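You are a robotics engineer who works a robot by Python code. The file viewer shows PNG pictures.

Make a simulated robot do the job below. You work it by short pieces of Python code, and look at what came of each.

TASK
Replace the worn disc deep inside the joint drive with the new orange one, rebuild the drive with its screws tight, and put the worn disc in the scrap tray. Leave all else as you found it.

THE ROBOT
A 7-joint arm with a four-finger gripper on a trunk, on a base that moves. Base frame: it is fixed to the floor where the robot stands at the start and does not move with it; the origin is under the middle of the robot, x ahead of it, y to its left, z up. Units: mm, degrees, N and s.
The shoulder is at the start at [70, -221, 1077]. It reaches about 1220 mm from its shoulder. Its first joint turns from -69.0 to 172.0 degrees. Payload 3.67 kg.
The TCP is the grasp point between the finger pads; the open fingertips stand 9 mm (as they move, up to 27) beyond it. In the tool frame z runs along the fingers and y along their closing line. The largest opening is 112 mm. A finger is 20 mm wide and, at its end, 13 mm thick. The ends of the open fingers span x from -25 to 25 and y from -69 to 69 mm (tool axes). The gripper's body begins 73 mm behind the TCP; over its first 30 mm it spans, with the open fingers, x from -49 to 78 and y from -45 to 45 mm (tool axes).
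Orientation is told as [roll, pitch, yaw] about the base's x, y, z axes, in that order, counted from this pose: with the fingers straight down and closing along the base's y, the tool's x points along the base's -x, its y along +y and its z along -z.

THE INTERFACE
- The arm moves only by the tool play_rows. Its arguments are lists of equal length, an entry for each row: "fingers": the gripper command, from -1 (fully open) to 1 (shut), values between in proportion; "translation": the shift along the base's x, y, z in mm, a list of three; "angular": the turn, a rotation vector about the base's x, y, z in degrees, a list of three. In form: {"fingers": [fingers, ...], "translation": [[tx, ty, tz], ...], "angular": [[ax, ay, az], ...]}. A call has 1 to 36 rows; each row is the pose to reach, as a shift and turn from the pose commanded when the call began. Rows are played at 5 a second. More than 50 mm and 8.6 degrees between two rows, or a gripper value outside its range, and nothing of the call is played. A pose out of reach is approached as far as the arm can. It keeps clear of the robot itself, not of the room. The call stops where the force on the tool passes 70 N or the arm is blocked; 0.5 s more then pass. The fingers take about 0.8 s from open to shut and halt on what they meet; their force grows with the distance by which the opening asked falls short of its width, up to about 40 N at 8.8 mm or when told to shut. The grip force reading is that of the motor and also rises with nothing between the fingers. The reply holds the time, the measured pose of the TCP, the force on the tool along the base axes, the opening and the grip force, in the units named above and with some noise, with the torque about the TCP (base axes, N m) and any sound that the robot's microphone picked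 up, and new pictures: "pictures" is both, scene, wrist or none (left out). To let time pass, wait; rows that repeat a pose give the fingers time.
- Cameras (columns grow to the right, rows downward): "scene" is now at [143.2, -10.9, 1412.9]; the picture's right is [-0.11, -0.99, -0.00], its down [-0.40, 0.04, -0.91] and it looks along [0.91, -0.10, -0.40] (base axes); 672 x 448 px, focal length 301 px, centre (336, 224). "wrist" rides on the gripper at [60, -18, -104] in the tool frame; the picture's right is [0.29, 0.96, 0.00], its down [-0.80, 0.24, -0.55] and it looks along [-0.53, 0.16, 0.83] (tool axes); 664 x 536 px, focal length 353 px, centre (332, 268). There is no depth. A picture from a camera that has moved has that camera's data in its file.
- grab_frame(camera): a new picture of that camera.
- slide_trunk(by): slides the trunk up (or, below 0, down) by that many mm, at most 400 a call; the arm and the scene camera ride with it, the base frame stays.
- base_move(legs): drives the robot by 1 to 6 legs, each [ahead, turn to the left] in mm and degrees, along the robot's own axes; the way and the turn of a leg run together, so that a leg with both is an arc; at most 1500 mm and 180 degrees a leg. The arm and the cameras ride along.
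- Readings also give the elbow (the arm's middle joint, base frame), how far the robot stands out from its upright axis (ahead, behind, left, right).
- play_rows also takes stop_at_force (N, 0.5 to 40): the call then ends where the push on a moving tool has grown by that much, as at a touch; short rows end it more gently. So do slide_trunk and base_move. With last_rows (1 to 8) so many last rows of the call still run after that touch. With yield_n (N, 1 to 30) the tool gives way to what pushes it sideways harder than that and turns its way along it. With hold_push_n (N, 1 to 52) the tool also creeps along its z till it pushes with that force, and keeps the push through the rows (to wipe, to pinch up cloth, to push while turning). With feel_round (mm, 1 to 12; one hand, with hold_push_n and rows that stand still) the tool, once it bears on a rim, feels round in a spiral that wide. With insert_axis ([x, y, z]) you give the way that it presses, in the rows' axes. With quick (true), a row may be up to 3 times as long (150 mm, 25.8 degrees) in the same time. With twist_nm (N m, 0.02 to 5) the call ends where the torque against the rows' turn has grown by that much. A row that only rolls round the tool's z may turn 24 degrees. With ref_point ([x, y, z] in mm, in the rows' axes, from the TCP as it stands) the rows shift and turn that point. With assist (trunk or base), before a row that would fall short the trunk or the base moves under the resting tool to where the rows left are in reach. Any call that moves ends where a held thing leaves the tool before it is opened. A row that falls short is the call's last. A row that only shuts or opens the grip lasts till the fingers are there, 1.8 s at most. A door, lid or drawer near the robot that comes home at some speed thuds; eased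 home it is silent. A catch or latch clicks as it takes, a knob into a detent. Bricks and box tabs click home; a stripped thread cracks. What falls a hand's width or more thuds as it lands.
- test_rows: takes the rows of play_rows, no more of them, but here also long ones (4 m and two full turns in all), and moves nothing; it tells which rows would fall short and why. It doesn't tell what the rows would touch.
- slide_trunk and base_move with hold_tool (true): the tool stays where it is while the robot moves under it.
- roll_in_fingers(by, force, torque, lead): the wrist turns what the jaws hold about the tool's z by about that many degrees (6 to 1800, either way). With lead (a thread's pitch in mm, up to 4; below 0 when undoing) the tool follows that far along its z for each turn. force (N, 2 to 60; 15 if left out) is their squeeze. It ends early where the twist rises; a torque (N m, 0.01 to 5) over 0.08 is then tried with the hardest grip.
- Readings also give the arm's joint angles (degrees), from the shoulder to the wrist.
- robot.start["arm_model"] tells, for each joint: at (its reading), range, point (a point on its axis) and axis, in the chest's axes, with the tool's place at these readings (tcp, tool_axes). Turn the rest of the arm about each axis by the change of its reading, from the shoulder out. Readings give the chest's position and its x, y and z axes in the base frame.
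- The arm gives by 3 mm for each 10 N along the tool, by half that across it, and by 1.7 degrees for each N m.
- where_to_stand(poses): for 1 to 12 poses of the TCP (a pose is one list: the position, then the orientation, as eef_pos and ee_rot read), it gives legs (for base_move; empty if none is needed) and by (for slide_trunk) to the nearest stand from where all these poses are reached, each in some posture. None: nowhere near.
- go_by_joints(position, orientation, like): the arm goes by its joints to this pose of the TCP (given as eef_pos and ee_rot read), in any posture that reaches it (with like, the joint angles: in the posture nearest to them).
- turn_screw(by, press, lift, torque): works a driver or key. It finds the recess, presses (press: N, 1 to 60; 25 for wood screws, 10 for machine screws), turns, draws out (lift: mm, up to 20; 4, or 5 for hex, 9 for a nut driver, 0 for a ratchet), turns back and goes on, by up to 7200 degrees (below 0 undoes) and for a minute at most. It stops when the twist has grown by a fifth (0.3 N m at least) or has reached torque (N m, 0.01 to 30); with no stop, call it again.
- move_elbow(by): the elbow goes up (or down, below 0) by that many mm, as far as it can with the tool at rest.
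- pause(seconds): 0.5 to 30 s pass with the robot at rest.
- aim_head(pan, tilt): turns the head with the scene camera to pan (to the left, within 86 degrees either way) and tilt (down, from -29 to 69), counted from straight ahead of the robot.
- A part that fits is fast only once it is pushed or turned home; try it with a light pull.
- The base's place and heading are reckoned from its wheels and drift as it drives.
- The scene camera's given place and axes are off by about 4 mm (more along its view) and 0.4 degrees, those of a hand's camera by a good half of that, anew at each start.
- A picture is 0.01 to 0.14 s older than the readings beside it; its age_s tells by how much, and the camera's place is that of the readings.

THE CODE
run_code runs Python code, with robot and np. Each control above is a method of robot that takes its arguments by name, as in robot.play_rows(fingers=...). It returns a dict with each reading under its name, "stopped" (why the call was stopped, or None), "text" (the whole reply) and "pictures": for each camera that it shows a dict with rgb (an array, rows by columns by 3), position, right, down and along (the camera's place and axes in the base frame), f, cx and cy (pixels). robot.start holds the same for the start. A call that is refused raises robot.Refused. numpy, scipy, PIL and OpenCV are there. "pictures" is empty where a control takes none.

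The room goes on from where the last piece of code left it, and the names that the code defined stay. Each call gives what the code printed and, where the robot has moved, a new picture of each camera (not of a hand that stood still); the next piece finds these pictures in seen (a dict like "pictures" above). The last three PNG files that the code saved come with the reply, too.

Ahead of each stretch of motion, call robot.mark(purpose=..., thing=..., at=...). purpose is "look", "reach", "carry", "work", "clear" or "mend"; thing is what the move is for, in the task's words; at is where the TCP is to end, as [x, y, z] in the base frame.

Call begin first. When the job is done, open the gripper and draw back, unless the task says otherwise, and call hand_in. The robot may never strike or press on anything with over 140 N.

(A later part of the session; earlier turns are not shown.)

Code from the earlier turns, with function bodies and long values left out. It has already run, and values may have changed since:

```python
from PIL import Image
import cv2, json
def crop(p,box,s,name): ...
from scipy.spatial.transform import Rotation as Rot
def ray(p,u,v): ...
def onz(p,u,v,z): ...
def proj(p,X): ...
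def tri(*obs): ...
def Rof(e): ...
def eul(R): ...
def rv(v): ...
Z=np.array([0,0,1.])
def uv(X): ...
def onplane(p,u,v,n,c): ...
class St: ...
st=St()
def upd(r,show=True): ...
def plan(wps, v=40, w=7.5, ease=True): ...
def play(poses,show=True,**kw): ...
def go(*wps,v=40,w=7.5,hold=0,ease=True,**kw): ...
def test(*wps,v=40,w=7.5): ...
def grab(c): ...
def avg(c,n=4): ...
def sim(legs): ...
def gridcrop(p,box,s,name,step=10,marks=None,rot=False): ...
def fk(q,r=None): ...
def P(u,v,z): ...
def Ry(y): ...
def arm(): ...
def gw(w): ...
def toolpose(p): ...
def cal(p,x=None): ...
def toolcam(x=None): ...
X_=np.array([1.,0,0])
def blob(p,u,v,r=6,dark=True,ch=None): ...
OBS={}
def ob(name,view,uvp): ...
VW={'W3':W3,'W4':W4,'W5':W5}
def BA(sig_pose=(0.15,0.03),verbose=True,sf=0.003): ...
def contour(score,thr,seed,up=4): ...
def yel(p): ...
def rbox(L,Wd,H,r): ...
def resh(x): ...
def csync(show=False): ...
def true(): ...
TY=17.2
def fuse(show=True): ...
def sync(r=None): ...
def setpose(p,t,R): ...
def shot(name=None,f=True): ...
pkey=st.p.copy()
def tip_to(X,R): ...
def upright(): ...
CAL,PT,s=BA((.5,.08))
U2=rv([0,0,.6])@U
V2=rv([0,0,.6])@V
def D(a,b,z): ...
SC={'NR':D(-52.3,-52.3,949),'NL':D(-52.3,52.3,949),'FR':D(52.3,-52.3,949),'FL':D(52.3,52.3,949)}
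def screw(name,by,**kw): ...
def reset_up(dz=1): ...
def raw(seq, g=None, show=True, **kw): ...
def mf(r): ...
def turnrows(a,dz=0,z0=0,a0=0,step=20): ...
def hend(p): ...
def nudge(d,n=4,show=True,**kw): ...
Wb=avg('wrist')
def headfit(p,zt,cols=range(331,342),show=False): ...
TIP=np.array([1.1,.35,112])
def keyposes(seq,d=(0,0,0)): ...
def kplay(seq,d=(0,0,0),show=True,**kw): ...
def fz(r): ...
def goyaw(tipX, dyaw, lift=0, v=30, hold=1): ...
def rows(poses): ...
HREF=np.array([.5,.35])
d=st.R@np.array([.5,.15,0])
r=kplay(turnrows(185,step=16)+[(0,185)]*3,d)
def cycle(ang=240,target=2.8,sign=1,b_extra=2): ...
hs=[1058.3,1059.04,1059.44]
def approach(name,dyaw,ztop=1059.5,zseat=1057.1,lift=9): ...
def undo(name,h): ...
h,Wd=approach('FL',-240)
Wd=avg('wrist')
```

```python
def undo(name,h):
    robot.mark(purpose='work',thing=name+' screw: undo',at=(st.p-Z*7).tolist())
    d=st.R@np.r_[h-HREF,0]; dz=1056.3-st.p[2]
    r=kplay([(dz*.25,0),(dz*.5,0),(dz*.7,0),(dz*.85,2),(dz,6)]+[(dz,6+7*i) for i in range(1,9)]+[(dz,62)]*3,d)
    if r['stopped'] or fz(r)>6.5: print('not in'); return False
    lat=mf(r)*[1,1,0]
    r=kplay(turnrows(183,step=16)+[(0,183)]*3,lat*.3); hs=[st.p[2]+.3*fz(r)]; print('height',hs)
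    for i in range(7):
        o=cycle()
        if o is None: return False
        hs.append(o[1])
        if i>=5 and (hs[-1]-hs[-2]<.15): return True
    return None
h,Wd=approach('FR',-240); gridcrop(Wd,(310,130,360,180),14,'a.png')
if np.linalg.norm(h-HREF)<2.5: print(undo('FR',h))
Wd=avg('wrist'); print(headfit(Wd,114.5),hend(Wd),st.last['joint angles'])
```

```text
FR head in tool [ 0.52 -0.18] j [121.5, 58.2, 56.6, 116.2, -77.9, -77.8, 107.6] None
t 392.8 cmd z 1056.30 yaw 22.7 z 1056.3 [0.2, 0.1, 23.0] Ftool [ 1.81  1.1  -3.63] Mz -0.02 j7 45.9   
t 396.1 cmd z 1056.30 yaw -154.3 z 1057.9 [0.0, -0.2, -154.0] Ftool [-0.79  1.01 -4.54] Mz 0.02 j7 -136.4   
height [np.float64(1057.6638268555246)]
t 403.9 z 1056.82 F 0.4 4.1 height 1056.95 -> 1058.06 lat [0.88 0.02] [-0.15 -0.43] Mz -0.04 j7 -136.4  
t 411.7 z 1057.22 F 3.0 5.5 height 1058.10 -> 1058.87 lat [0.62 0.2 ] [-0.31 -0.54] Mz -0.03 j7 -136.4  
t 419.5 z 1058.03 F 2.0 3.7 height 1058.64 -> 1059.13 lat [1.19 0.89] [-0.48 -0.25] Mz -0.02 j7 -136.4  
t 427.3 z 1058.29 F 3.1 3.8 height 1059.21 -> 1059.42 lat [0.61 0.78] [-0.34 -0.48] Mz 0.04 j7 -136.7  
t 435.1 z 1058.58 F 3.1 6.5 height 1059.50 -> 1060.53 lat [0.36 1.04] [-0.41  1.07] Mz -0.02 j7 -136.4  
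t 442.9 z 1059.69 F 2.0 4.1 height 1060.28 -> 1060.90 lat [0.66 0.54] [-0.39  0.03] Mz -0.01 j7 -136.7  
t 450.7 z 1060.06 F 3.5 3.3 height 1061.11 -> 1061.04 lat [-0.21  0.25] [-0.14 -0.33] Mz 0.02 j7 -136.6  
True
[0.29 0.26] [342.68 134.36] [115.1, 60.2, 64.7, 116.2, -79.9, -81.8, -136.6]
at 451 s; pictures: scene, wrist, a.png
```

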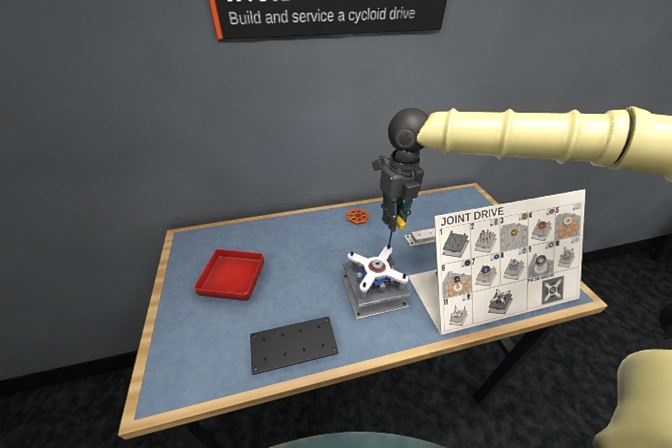

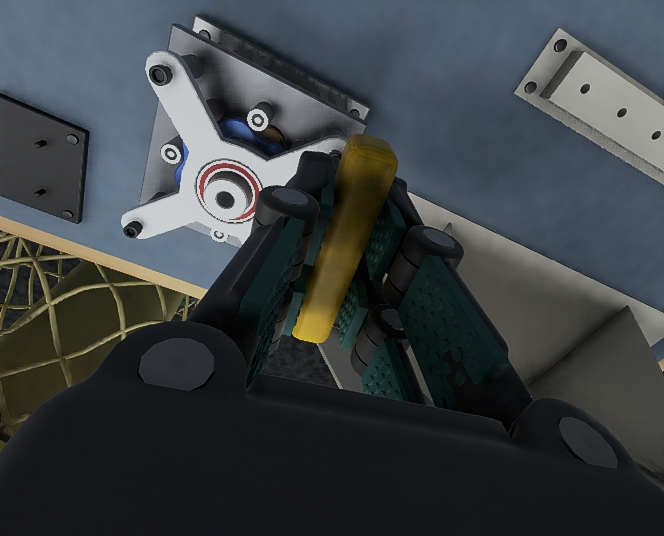

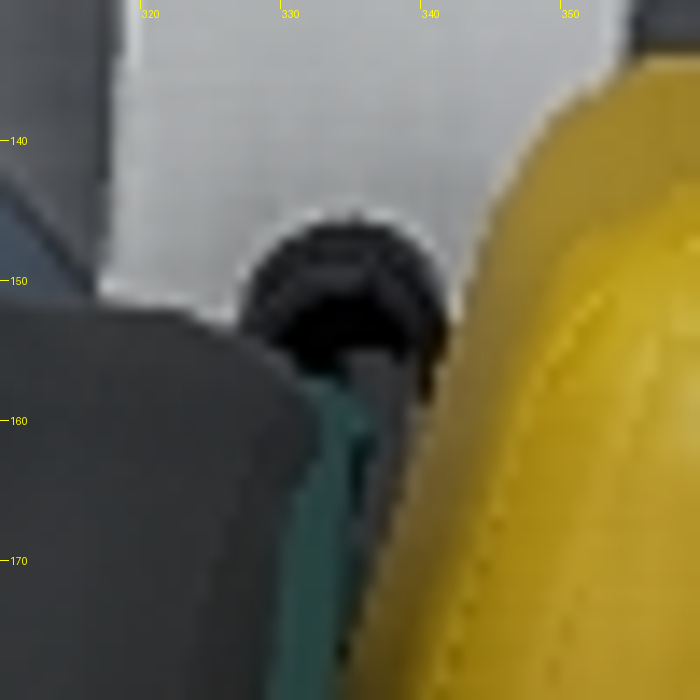

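```python
o=cycle()
# socket top from two earlier hand pictures
gridcrop(Wb,(560,140,650,370),5,'b.png')
if o is not None and o[1]<1061.7:
    y0=eul(st.R)[2]; tip0=st.p+st.R@TIP
    sock=P(934.3,-1042.9,0); dy=(17.0-y0)%360-360
    ps=[(st.p+Z*5,st.R,1),(st.p+Z*14,st.R,1)]
    way=[tip0+Z*14,P(900,-760,975),P(930,-900,960),sock+Z*915]
    from scipy.interpolate import PchipInterpolator
    Ls=np.r_[0,np.cumsum([np.linalg.norm(way[i+1]-way[i]) for i in range(3)])]; cur=PchipInterpolator(Ls/Ls[-1],np.array(way))
    n=int(abs(dy)/8.2)+2; sp=np.ones(n); sp[0]=sp[-1]=.5
    for f in np.cumsum(sp)/sp.sum():
        R=Ry(y0+dy*f); ps.append((cur(f)-R@TIP,R,1))
    ps.append(ps[-1])
    robot.mark(purpose='carry',thing='T-handle key, back to its socket',at=pkey.tolist())
    r=play(ps); arm()
    W13=shot('W13'); gridcrop(W13,(290,110,400,220),8,'a.png')
```

```text
t 458.5 z 1060.20 F 2.8 3.7 height 1061.05 -> 1061.32 lat [0.82 0.59] [ 0.24 -0.45] Mz 0.03 j7 -136.8  
t 465.1 pos [1195.1, -733.4, 1026.7] rot [0.0, -0.1, 17.0] F [-0.1, -0.2, -0.8] M [-0.01, -0.06, 0.01] w 15.7 gf 40.0 stop None
    joints allow a turn about the tool's z of: [160.0, -180.0]
q [116.7, 65.9, 53.0, 80.8, -77.5, -79.7, 9.9] elbow [  463.51 -1092.26  1325.94] wrist [  936.17 -1043.45  1248.28] forearm-card 174 tcp uv [  935.77 -1044.26  1026.7 ]
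  innov [ 0.37 -1.02 -0.3 ] [ 0.15 -1.2  -0.8 ] [ 0.02 -0.04  0.04] -> est [  935.58 -1043.99  1026.63] [ 0.01 -0.02 17.02]
at 465 s; pictures: scene, wrist, b.png, a.png
```

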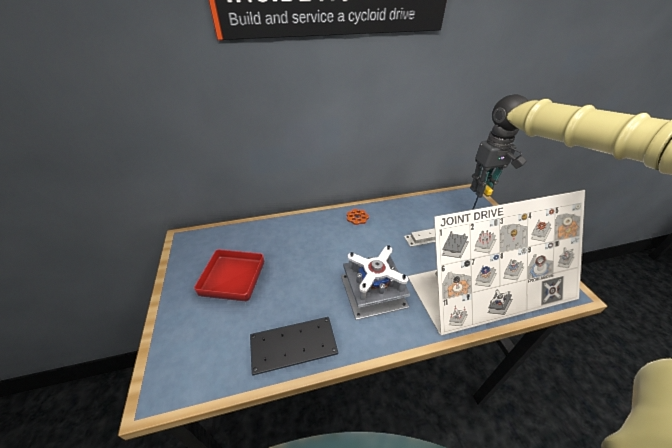

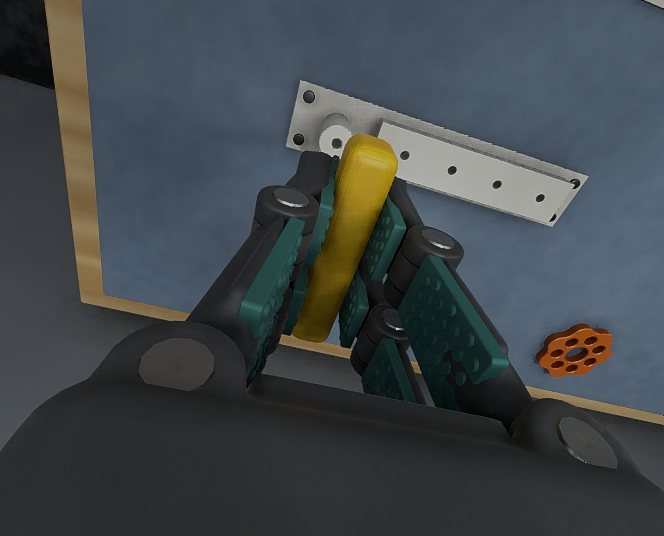

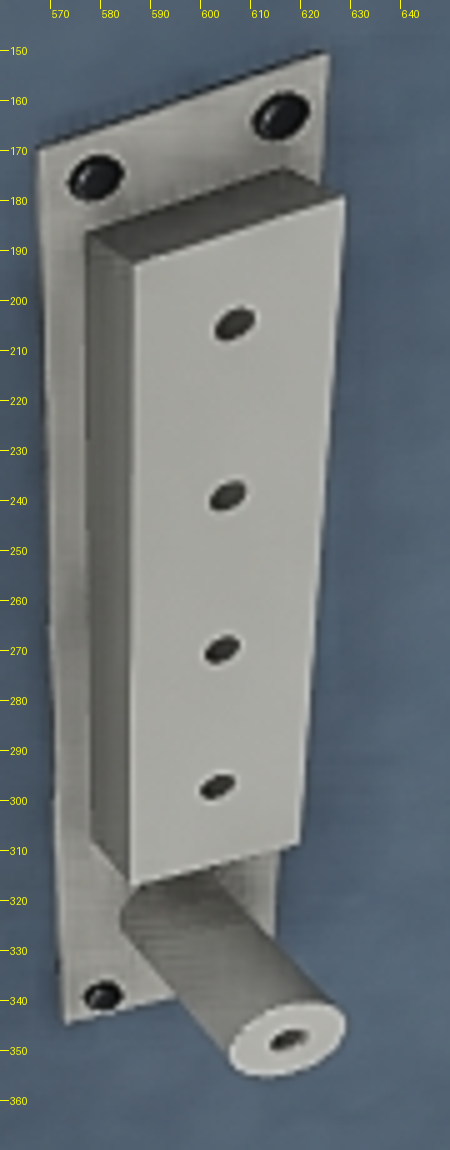

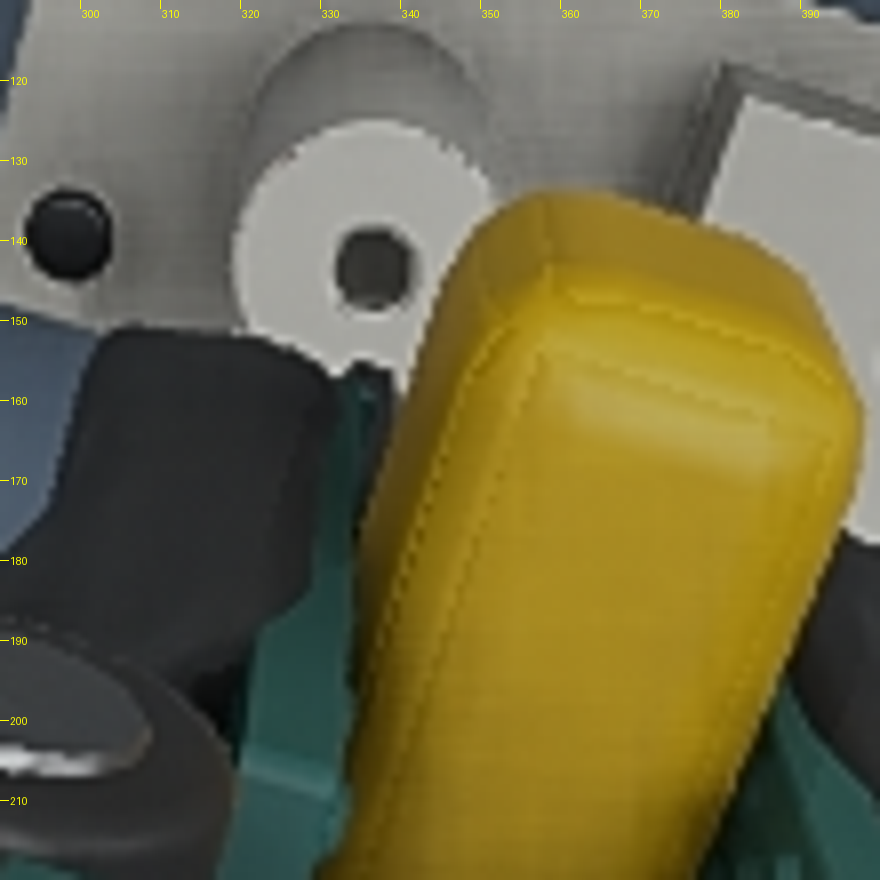

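```python
VW['Wb']=Wb=setpose(Wb,P(718.5,-708.3,1067.3),Rof([-.23,.1,-111.5]))
for k,a in zip(('h1','h2','h3','h4','sock'),[(606.8,204.8),(605.5,239),(604.3,269.8),(603.4,297.3),(617.6,347.8)]): ob(k,'Wb',blob(Wb,*a,6))
for k,a in zip(('h1','h2','h3','h4','sock'),[(540.3,198),(497,184.3),(452,170),(404.8,155.3),(336.7,143.6)]): ob(k,'W13',blob(W13,*a,8))
ob('hb','Wb',(626,150.7));ob('hb2','Wb',(0,0)); del OBS['hb2']['Wb']; del OBS['hb']['Wb']; ob('hb2','Wb',(626,150.8)); ob('hb','Wb',(567.5,170))
CAL_old=CAL.copy()
CAL,PT,s=BA((.5,.08))
h=onz(toolcam(CAL_old),*OBS['sock']['W13'],st.p[2]-PT['sock'][2]); print('hole in tool',h)
```

```text
cost 25.97220690860626 256 cal [ 1.88 -1.91 -0.01  0.11 -0.24 -0.13] -0.0002649878357406729 sd [0.66 0.24 1.6  0.07 0.1  0.09 0.  ] finger [ 24.5    5.26  25.26  26.68  26.14 -18.24]
h1 [ 932.74 -868.06  857.61]
h2 [ 932.98 -908.14  857.77]
h3 [ 933.3  -948.    857.63]
h4 [ 933.67 -988.02  857.43]
hb [ 907.46 -828.39  839.99]
hb2 [ 957.01 -828.03  840.73]
hb3 [  910.21 -1078.33   836.76]
rb1 [ 950.07 -848.31  857.84]
rb2 [ 914.4  -848.44  857.29]
or [1086.67 -703.79  847.46]
sNR [ 720.43 -707.17  943.73]
sNL [ 718.98 -602.8   946.5 ]
bNL [ 696.44 -581.43  843.23]
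plNL [ 701.59 -585.42  895.94]
rN [ 725.14 -654.66  923.6 ]
rR [ 771.6  -700.63  922.26]
rL [ 770.57 -608.34  923.31]
hub [ 771.54 -654.3   953.37]
pg2 [ 709.88 -506.89  848.29]
cardb [ 796.26 -770.7   838.95]
sock [  933.93 -1043.     885.21]
hole in tool [  2.14   0.85 141.42]
at 465 s; pictures: none, as the robot has not moved
```

```python
d=st.R@np.array([1.2,.5,0])
r=go((st.p+d-Z*(st.p[2]-1003),None,1),v=14,hold=1); fuse()
Wd=shot(f=False); gridcrop(Wd,(310,130,360,180),14,'a.png')
g=Wd['rgb'].mean(2); print(g[146:160,331:342].round())
print(proj(toolcam(CAL_old),[[.4+3.4,.45-1,st.p[2]-885.2],[.4,.45,st.p[2]-885.2]]))
```

```text
t 466.4 pos [1192.3, -733.1, 1003.3] rot [0.0, -0.2, 16.9] F [-0.1, -0.3, -0.7] M [-0.01, 0.01, -0.02] w 15.7 gf 40.0 stop None
    joints allow a turn about the tool's z of: [160.0, -180.0]
  innov [-1.2   0.32  0.3 ] [ 0.63 -0.29  0.97] [-0.03 -0.09 -0.04] -> est [  934.25 -1043.49  1003.26] [-0.01 -0.05 17.  ]
[[165. 168. 168. 166. 168. 170. 172. 171. 171. 172. 170.]
 [164. 169. 166. 166. 170. 173. 169. 169. 171. 171. 170.]
 [168. 178. 181. 181. 180. 179. 175. 171. 170. 170. 168.]
 [152. 121. 101. 106. 100. 120. 174. 180. 173. 164. 163.]
 [104.  79.  37.  39.  36.  50.  75. 142. 181. 168. 163.]
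 [ 40.  39.  44.  46.  44.  39.  38.  97. 142. 175. 168.]
 [ 45.  44.  48.  48.  44.  43.  42.  44. 111. 148. 171.]
 [ 49.  47.  50.  54.  45.  42.  44.  42. 110. 151. 179.]
 [ 47.  45.  48.  52.  42.  44.  48.  39. 108. 137. 180.]
 [ 52.  48.  61.  67.  62.  70.  49.  47.  92. 146. 165.]
 [ 61.  74.  77.  57.  39.  47.  46.  52. 100. 154. 101.]
 [ 46.  44.  50.  53.  44.  48.  46.  46. 129. 154.  78.]
 [ 37.  45.  40.  42.  55.  47.  45.  43. 113. 121.  71.]
 [ 34.  41.  40.  39.  60.  61.  47.  42.  89.  83.  69.]]
[[335.81 150.26]
 [335.73 156.03]]
at 466 s; pictures: scene, wrist, a.png
```

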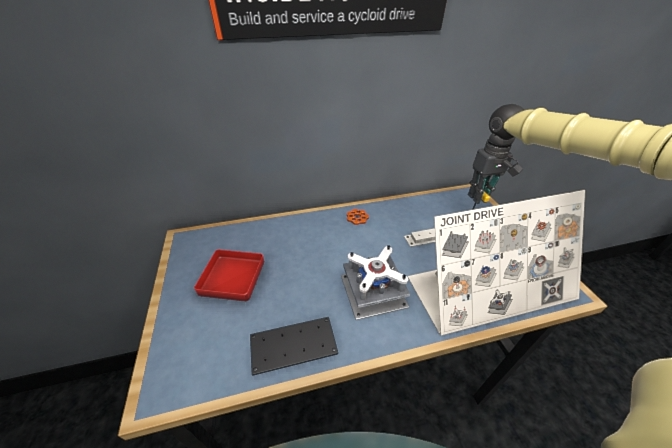

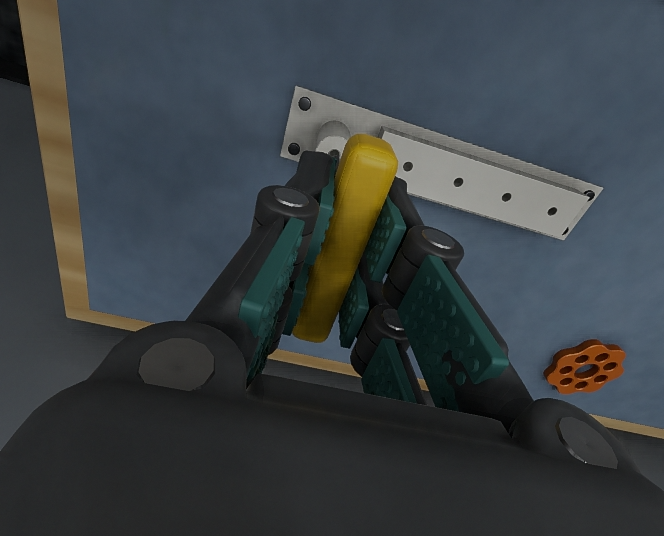

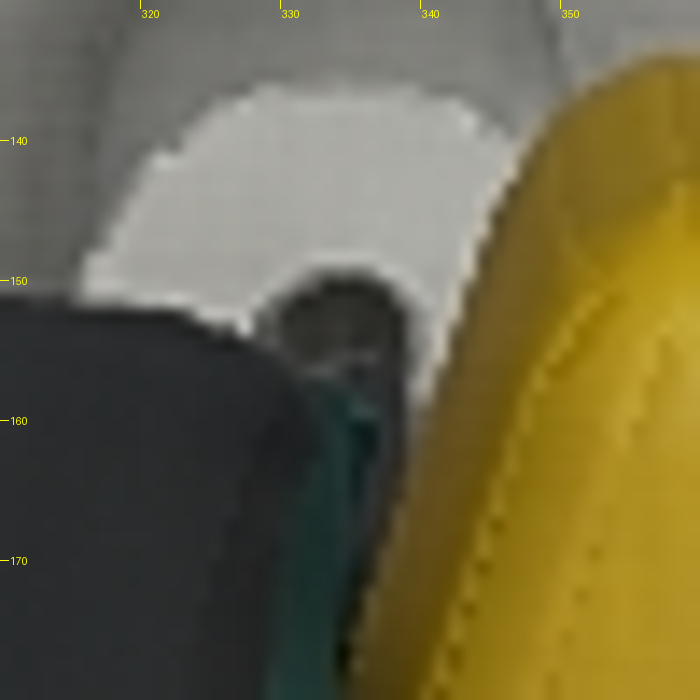

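```python
d=st.R@np.array([.15,-.85,0]); p0=st.p+d
r=play([(p0-Z*z,st.R,1) for z in (1,3,5.5,8,11,11,11)]); print(mf(r))
if fz(r)<5 and not r['stopped']:
    lat=mf(r)*[1,1,0]
    pe=p0.copy()+lat*.3; pe[2]=951.3
    r=go((pe,None,1),v=7,hold=2,stop_at_force=8); print(mf(r),uv(st.p))
```

```text
t 467.8 pos [1192.2, -733.5, 991.5] rot [0.1, -0.2, 16.9] F [0.1, 0.4, -0.2] M [-0.02, -0.03, 0.05] w 15.7 gf 40.1 stop None
    mean force: [0.13, 0.02, -0.55] | joints allow a turn about the tool's z of: [160.0, -180.0]
[ 0.13  0.02 -0.55]
t 470.2 pos [1193.1, -733.3, 951.5] rot [0.1, 0.0, 17.1] F [0.3, 0.4, 0.5] M [0.01, 0.0, 0.02] w 15.7 gf 39.4 stop None
    mean force: [0.0, 0.03, 0.68] | joints allow a turn about the tool's z of: [160.0, -180.0]
[0.   0.03 0.68] [  934.15 -1044.34   951.3 ]
at 470 s; pictures: scene, wrist
```

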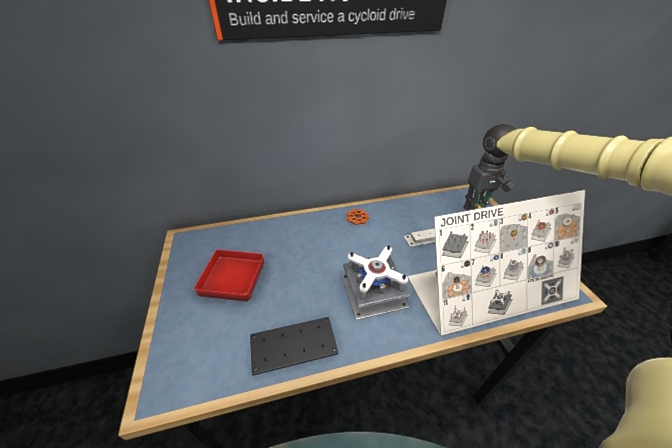

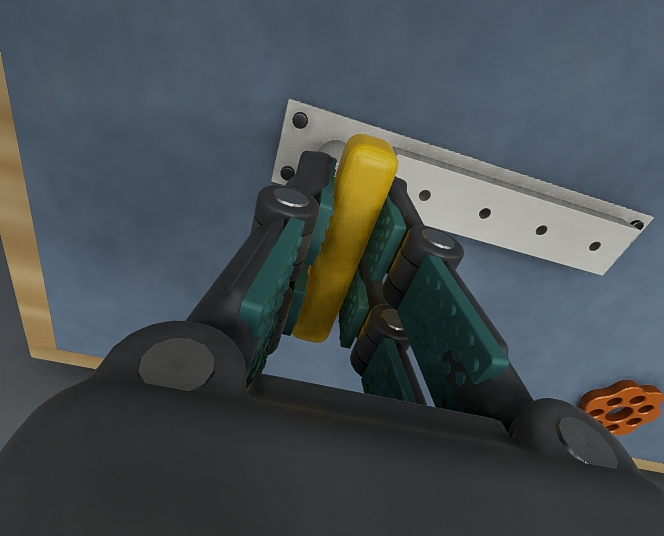

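```python
def spline(wps,v=40,w=7.5,hold=1):
    # flowing path through waypoints (pos,R,g); orientation and grip blend along it
    from scipy.interpolate import PchipInterpolator
    Ps=[st.p.copy()];Rs=[st.R];G=[st.g]
    for p,R,g in wps: Ps.append(np.array(p,float));Rs.append(Rs[-1] if R is None else R);G.append(G[-1] if g is None else g)
    ang=[np.zeros(3)]
    for R in Rs[1:]:
        a=Rot.from_matrix(R@st.R.T).as_rotvec(degrees=True);n=np.linalg.norm(a)
        if n>1e-6: a=min((a,a*(1-360/n)),key=lambda x:np.linalg.norm(x-ang[-1]))
        ang.append(a)
    vs=v if np.ndim(v) else [v]*len(wps)
    L=[max(np.linalg.norm(Ps[i+1]-Ps[i])/vs[i],np.linalg.norm(ang[i+1]-ang[i])/w,.3) for i in range(len(wps))]
    C=np.r_[0,np.cumsum(L)]; f=PchipInterpolator(C,np.c_[np.array(Ps),np.array(ang),G])
    n=int(np.ceil(C[-1]+1))
    while True:
        sp=np.ones(n); sp[0]=.55; sp[-1]=.4 if n>1 else 1; Y=f(np.cumsum(sp)/sp.sum()*C[-1]); Y0=np.vstack([f(0),Y]); dd=np.diff(Y0,axis=0)
        if np.linalg.norm(dd[:,:3],axis=1).max()<49 and np.linalg.norm(dd[:,3:6],axis=1).max()<8.4: break
        n+=1
    ps=[(y[:3],rv(y[3:6])@st.R,y[6]) for y in Y]
    return ps+[ps[-1]]*hold
pkey2=st.p.copy()
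robot.mark(purpose='clear',thing='T-handle key',at=(st.p+Z*60).tolist())
r=play([(st.p.copy(),st.R,gw(36))],show=False)
DC=P(771.5,-654.4,0)
robot.mark(purpose='reach',thing='cover of the joint drive',at=D(0,0,950).tolist())
r=play(spline([(st.p+Z*55,None,gw(40)),(P(930,-960,1025),None,gw(55)),(P(890,-730,1030),None,gw(90)),(D(0,0,1010),Ry(TY),gw(100))],v=[25,40,40,40])); arm()
W14=shot('W14'); gridcrop(W14,(180,40,500,330),4,'a.png',20)
```

```text
t 474.4 pos [926.3, -406.7, 1010.8] rot [0.1, 0.0, 17.0] F [-0.3, 0.1, 0.0] M [0.03, 0.03, -0.06] w 99.1 gf 0.0 stop None
    joints allow a turn about the tool's z of: [110.0, -230.0]
q [119.2, 55.8, 54.2, 124.6, -82.6, -72.1, 62.0] elbow [  525.84 -1043.17  1374.77] wrist [ 769.73 -653.36 1232.13] forearm-card 165 tcp uv [ 771.5  -654.38 1010.8 ]
  innov [0.   0.02 0.8 ] [ 0.12 -0.21  2.26] [ 0.09  0.01 -0.15] -> est [ 771.54 -654.47 1011.13] [ 0.05 -0.01 17.12]
at 474 s; pictures: scene, wrist, a.png
```

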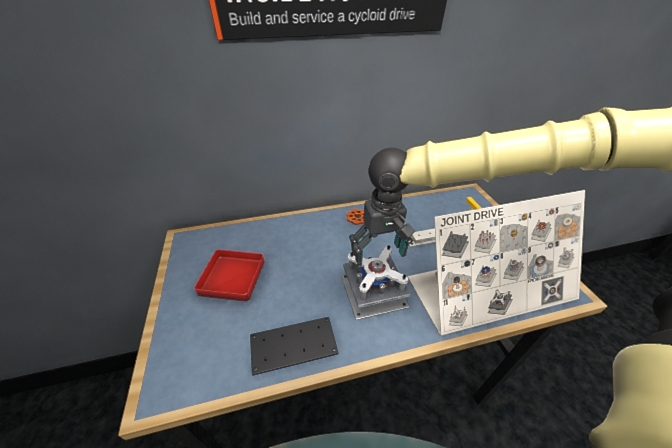

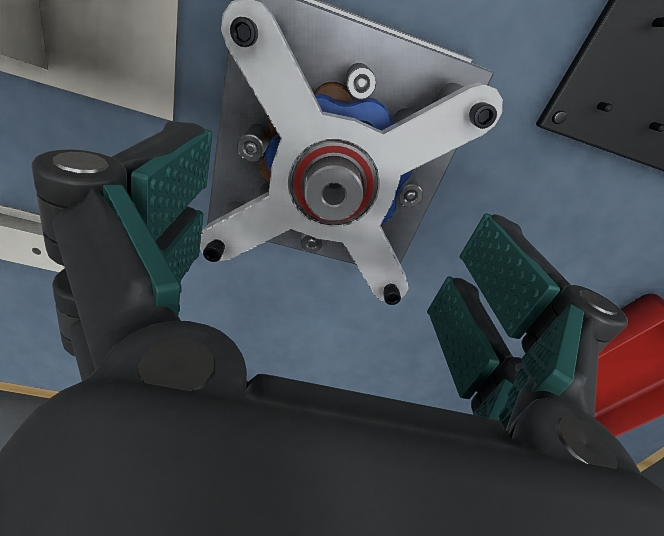

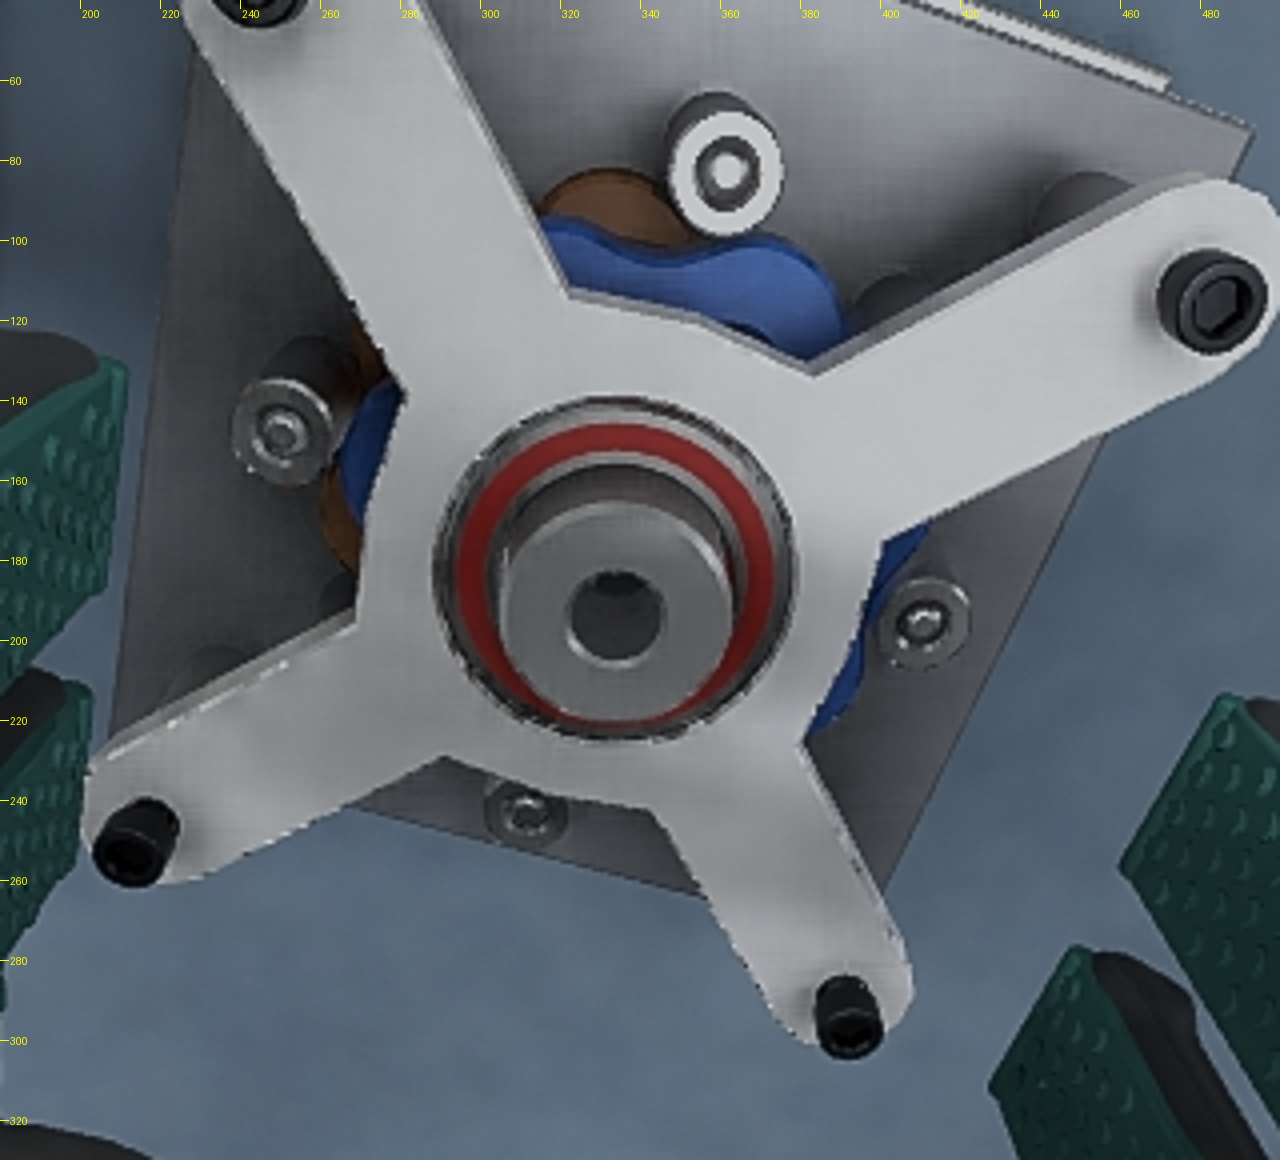

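```python
for k,a,b in zip('ABCDEFGH',[(322.3,114.8),(383.3,134.2),(400.3,175.3),(380.2,226),(342.5,242),(290.8,229),(269,195.8),(282,139.5)],[(323.7,179.5),(353.5,179),(369,195),(368.3,221.3),(352,235.5),(324.3,236),(308,222),(307,195.7)]):
    ob('cv'+k,'W14',a);ob('cv'+k,'W3',b)
for k,a in dict(B=(233.2,86.7),A=(284.5,101),H=(316.3,79.3),G=(329.5,18.3),C=(208,47)).items(): ob('cv'+k,'W10',a)
for k,a in dict(B=(249.3,57.2),A=(298,86.5),H=(333.3,75),G=(362,20),C=(233.2,10.7)).items(): ob('cv'+k,'W11',a)
ob('rN','W14',(361.7,83.3));ob('rR','W14',(250.6,148));ob('rL','W14',(410.8,195.6));ob('hub','W14',(334,194.6));ob('plNL','W14',(493.2,73.3))
ob('rF','W14',(311.5,243.3));ob('rF','W3',(338,239.6))
CAL,PT,s=BA((.5,.08),verbose=False); print(CAL,s.cost,len(s.fun))
def dl(X): X=np.array(X)-DC; return np.array([X@U2,X@V2,X[2]])
for k in PT:
    if k[0] in 'cr' and k[:2]!='rb' or k in('hub','plNL','bNL'): print(k,dl(PT[k]))
tc=toolcam()
print('tip w=99',onplane(tc,486,213,X_,24.5),onplane(tc,211.5,131.5,X_,24.5),' w=112',onplane(tc,507,225,X_,24.5),onplane(tc,186,129,X_,24.5),' w=30',onplane(tc,316,152,X_,24.5),onplane(tc,394,177,X_,24.5))
def topview(p,z,c,half,s,name=None,frame=None,marks=None):
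    # rectified view from above: far = up, robot's left = left
    n=int(2*half*s); a=(np.arange(n)+.5)/s-half; aa,bb=np.meshgrid(-a,-a,indexing='ij')
    Xs=np.array(c)*[1,1,0]+aa[...,None]*U2+bb[...,None]*V2+Z*z; q=proj(p,Xs)-.5
    im=cv2.remap(p['rgb'],q[...,0].astype(np.float32),q[...,1].astype(np.float32),cv2.INTER_CUBIC)
    if marks is not None:
        im=im.copy()
        for m in marks:
            for a_,b_ in np.atleast_2d(m): cv2.circle(im,(int(round(((half-b_)*s-.5)*8)),int(round(((half-a_)*s-.5)*8))),8,(0,255,0),-1,cv2.LINE_AA,3)
    if name: Image.fromarray(im).save(name)
    return im
Sx=avg('scene'); d_=np.array([377.2,263.6])-proj(Sx,PT['hub']); print(d_); Sx['cx']+=d_[0];Sx['cy']+=d_[1]
for n,a in dict(trayA=(263,254),trayB=(252,292),trayC=(193,289),trayD=(213,249)).items(): print(n,uv(onz(Sx,*a,872)))
topview(Sx,837,P(860,-520,0),400,1.3,'a.png');
```

```text
[ 2.05 -1.91 -0.01  0.1  -0.25 -0.09  0.  ] 50.50037431683147 328
bNL [-74.11  73.42 843.88]
plNL [-69.09  69.37 896.62]
rN [-46.27   0.04 923.71]
rR [ -0.29 -46.37 923.01]
rL [ -0.27  45.84 923.62]
hub [  0.16  -0.06 953.62]
cardb [  23.45 -116.58  839.6 ]
cvA [-30.5  -14.91 941.46]
cvB [-30.67  14.9  941.93]
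cvC [-14.89  30.01 942.93]
cvD [ 15.62  31.35 940.  ]
cvE [ 31.71  14.64 939.54]
cvF [ 35.93 -15.26 932.38]
cvG [ 14.75 -30.57 942.52]
cvH [-14.75 -30.24 942.65]
rF [ 48.07  -0.19 920.78]
tip w=99 [24.5  51.02 16.93] [ 24.5  -49.94  16.22]  w=112 [24.5  56.95 10.52] [ 24.5  -56.39  11.27]  w=30 [ 24.5  -15.17  28.58] [24.5  15.66 26.95]
[0.34 1.15]
trayA [ 956.44 -363.09  872.  ]
trayB [ 823.78 -325.13  872.  ]
trayC [ 872.72 -170.27  872.  ]
trayD [1015.07 -215.07  872.  ]
at 474 s; pictures: a.png
```

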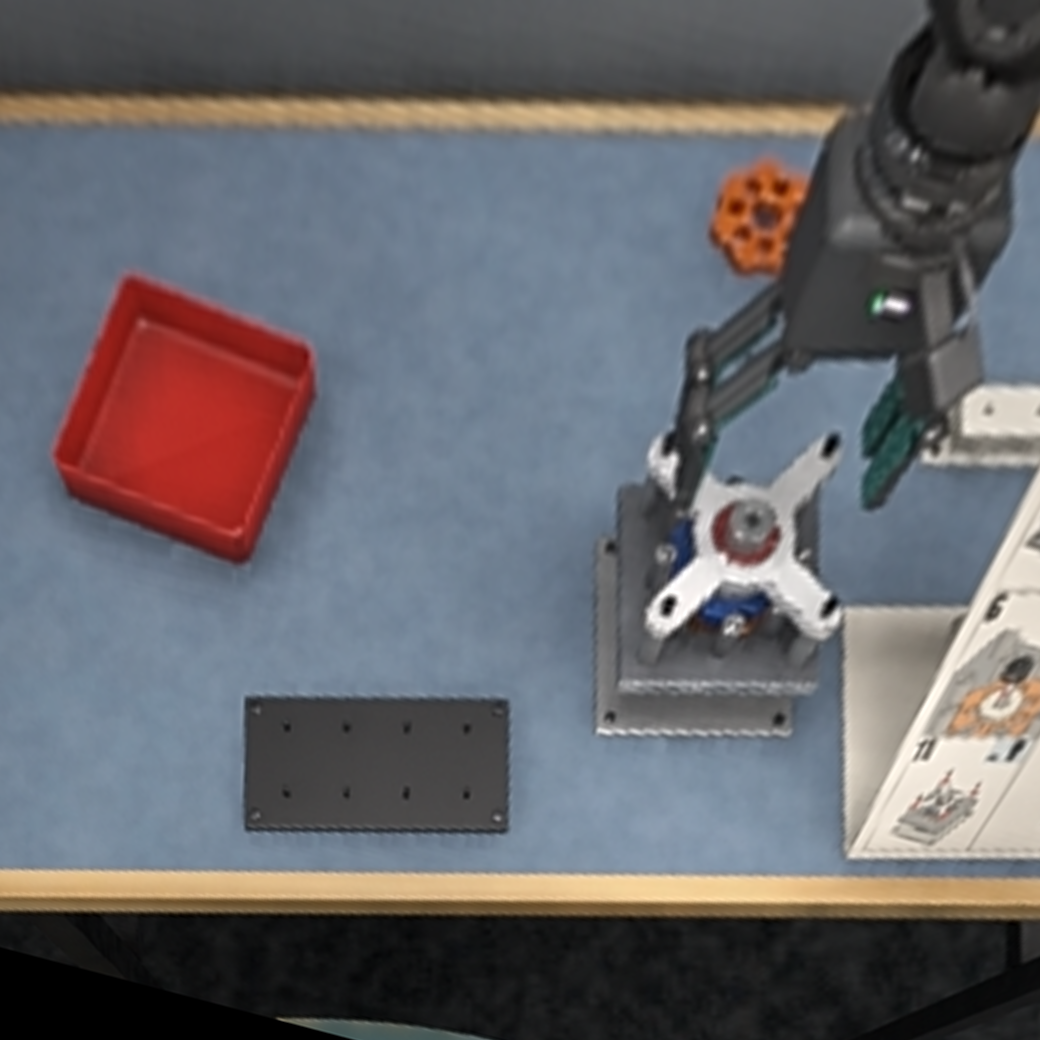

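```python
def tipz(w): return 27.6-58+np.sqrt(58**2-(w/2-15)**2)
DC=P(771.45,-654.45,0)
r=go((D(0,0,951.5),Ry(TY),gw(92)),v=16,hold=0); 
r=play([(st.p.copy(),st.R,gw(68))]+[(st.p.copy(),st.R,gw(68))]*2)
W15=shot(f=False); pcover=st.p.copy(); Rcover=st.R.copy()
if r['grasp_force']>20 and 74<r['width']<86:
    robot.mark(purpose='carry',thing='cover with its four loose screws',at=P(1030,-520,857).tolist())
    r=play([(pcover+Z*z,st.R,st.g) for z in (1,2,3.5,5,6,6,6)],stop_at_force=12)
W16=shot(f=False); gridcrop(W16,(150,0,550,400),3,'a.png',20)
```

```text
t 476.4 pos [924.8, -405.7, 951.0] rot [0.1, 0.1, 17.0] F [0.0, 0.6, -0.4] M [0.03, -0.02, -0.03] w 92.0 gf 0.0 stop None
    joints allow a turn about the tool's z of: [110.0, -230.0]
t 477.6 pos [925.1, -406.2, 951.1] rot [0.2, 0.1, 17.1] F [1.0, -1.7, 4.9] M [0.27, 0.5, 0.16] w 80.1 gf 39.6 stop None
    mean force: [-0.14, -0.15, 0.96] | joints allow a turn about the tool's z of: [110.0, -230.0]
t 479.2 pos [925.4, -406.9, 956.2] rot [0.1, 0.1, 17.0] F [-0.4, 0.0, -2.0] M [0.04, -0.04, -0.01] w 80.1 gf 39.6 stop None
    mean force: [0.3, -0.05, -1.49] | joints allow a turn about the tool's z of: [110.0, -230.0]
at 479 s; pictures: scene, wrist, a.png
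```

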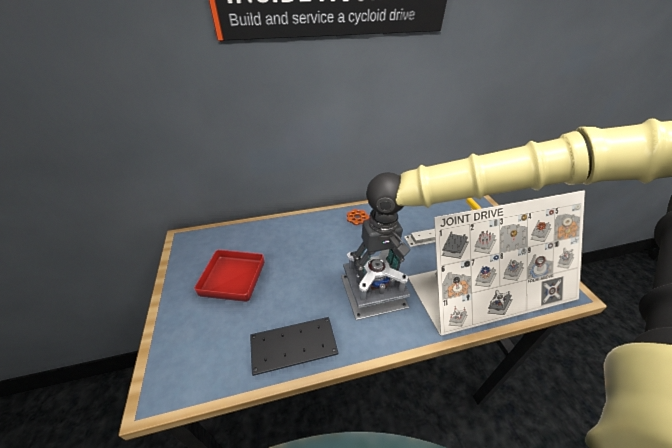

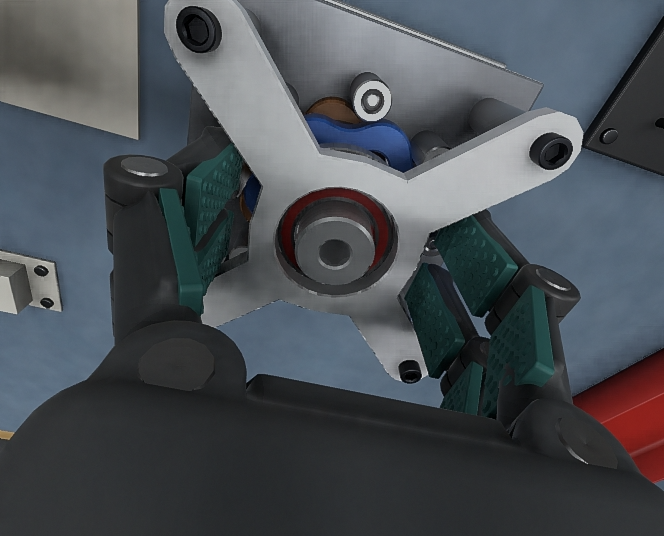

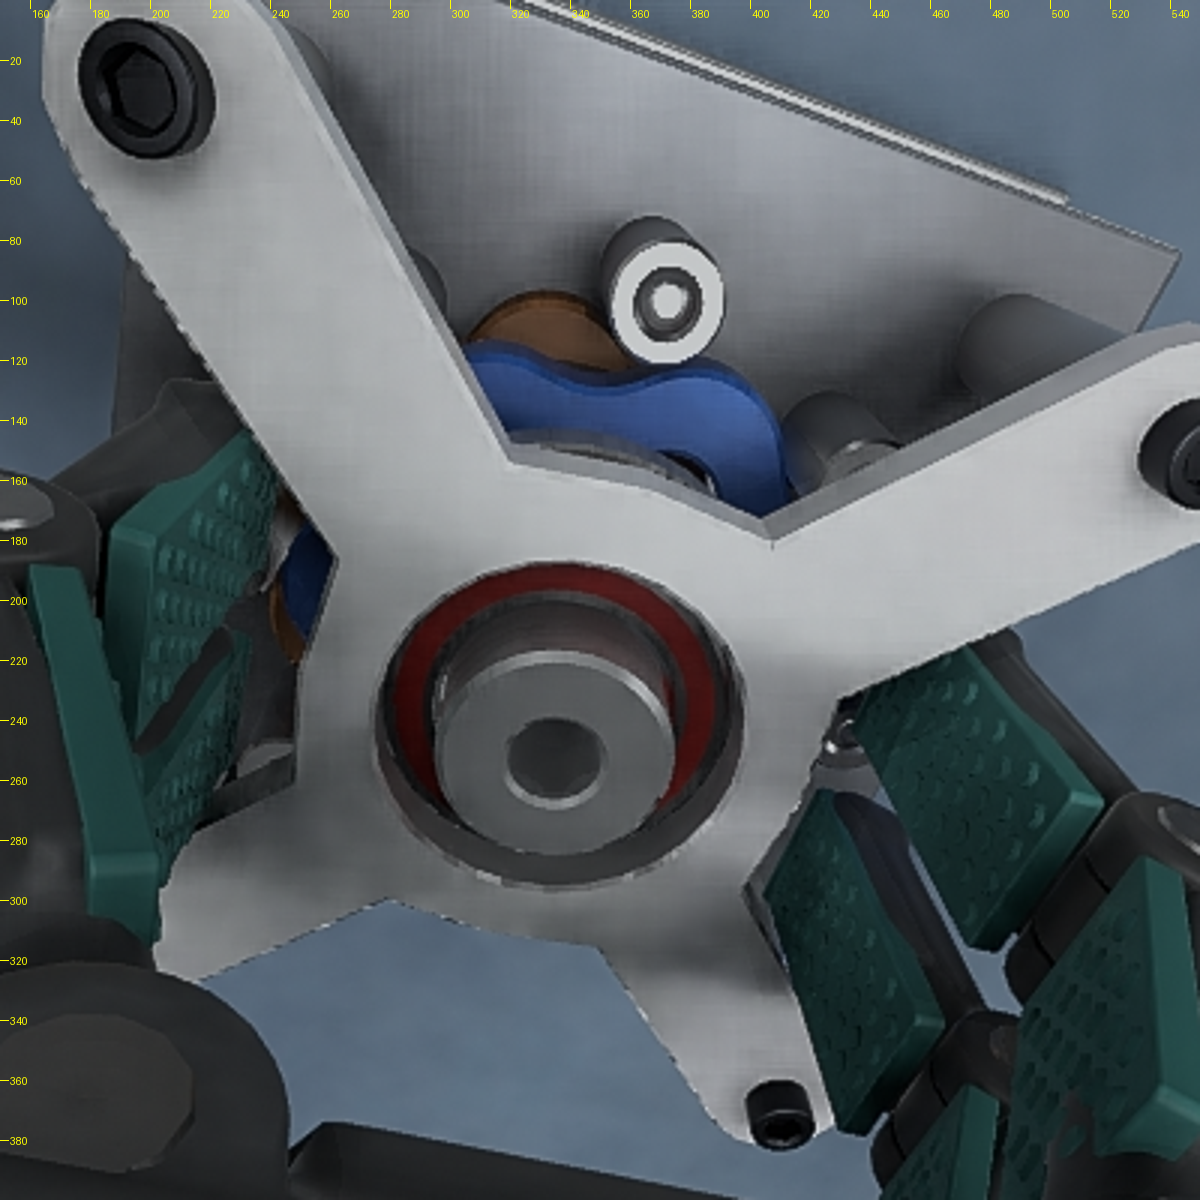

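```python
pc_t=P(1030,-520,0)
r=play(spline([(pcover+Z*32,None,None),(P(830,-622,992),None,None),(P(990,-540,935),None,None),(pc_t+Z*872,None,None)],v=[12,30,35,22],hold=0)); arm(); fuse()
W17=shot(f=False)
r=play([(st.p-Z*z,st.R,st.g) for z in np.arange(2,19,2.)],stop_at_force=3); print(uv(st.p))
W18=shot(f=False)
```

```text
t 482.6 pos [1134.5, -203.0, 871.6] rot [0.0, 0.0, 17.1] F [-0.5, -0.5, -1.1] M [0.0, 0.02, -0.01] w 80.1 gf 39.6 stop None
    joints allow a turn about the tool's z of: [190.0, -220.0]
q [98.6, 25.7, 58.7, 80.5, -76.8, -64.6, 49.0] elbow [ 719.58 -828.32 1292.03] wrist [1030.41 -518.9  1093.39] forearm-card 148 tcp uv [1029.22 -518.65  871.6 ]
  innov [-0.78  1.35 -0.4 ] [ 0.57  0.49 -0.54] [-0.03 -0.   -0.08] -> est [1029.93 -519.38  871.68] [-0.02  0.   17.16]
t 484.4 pos [1136.0, -202.3, 862.1] rot [0.0, 0.0, 17.1] F [0.3, -0.5, -0.9] M [0.02, -0.01, -0.07] w 79.7 gf 39.8 stop stopped in row 7: the force on the tool changed by as much as was asked; the commanded pose now lies on the row's line, as far along as the tool got
    joints allow a turn about the tool's z of: [190.0, -220.0] | stopped in row 7: the force on the tool changed by as much as was asked; the commanded pose now lies on the row's line, as far along as the tool got
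[1030.83 -518.93  862.36]
at 484 s; pictures: scene, wrist
```

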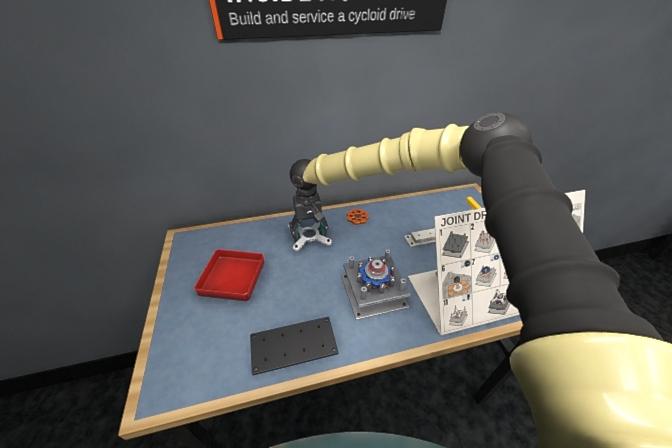

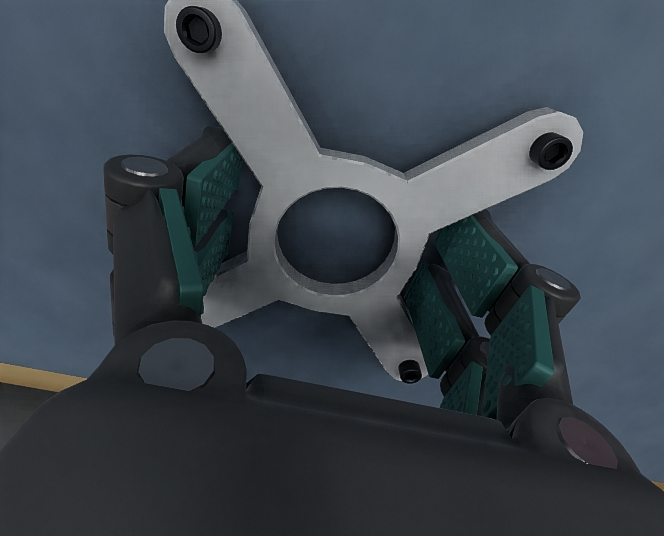

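```python
st.p=P(1030.1,-519.2,862.2); st.R=Ry(17.15); st.var=.3; st.g=gw(68)
robot.mark(purpose='clear',thing='cover',at=(st.p+Z*40).tolist())
r=play([(st.p.copy(),st.R,gw(w)) for w in (76,81,86,92)]+[(st.p+Z*3,st.R,gw(94))])
W19=shot(f=False); pcov_t=st.p.copy()
robot.mark(purpose='reach',thing='output hub with its bearing',at=D(0,0,965).tolist())
r=play(spline([(st.p+Z*35,None,gw(94)),(P(950,-560,970),None,gw(85)),(P(830,-630,1012),None,gw(75)),(D(0,0,1005),Ry(TY),gw(75))],v=[20,40,40,30])); arm()
W20=shot('W20'); gridcrop(W20,(180,40,500,330),4,'a.png',20); gridcrop(W19,(150,0,600,400),2,'b.png',20)
S20=avg('scene'); gridcrop(S20,(280,200,420,320),8,'c.png')
```

```text
t 487.6 pos [1135.1, -202.3, 863.3] rot [0.1, 0.2, 17.0] F [0.6, 0.3, -0.2] M [0.0, -0.02, 0.06] w 94.4 gf 0.0 stop None
    joints allow a turn about the tool's z of: [190.0, -220.0]
t 490.6 pos [926.7, -405.4, 1002.6] rot [-0.2, 0.0, 17.2] F [0.8, 0.1, 0.2] M [0.0, 0.05, 0.01] w 75.4 gf 0.1 stop None
    joints allow a turn about the tool's z of: [110.0, -230.0]
q [119.9, 55.2, 52.6, 124.4, -82.7, -71.1, 61.8] elbow [  527.88 -1038.33  1375.57] wrist [ 771.15 -651.89 1222.91] forearm-card 159 tcp uv [ 772.26 -653.25 1002.6 ]
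  innov [ 0.81  1.2  -2.4 ] [ 1.67 -0.21 -0.58] [-0.15 -0.02  0.03] -> est [ 772.33 -654.1  1003.94] [-0.12  0.02 17.23]
at 491 s; pictures: scene, wrist, a.png, b.png, c.png
```

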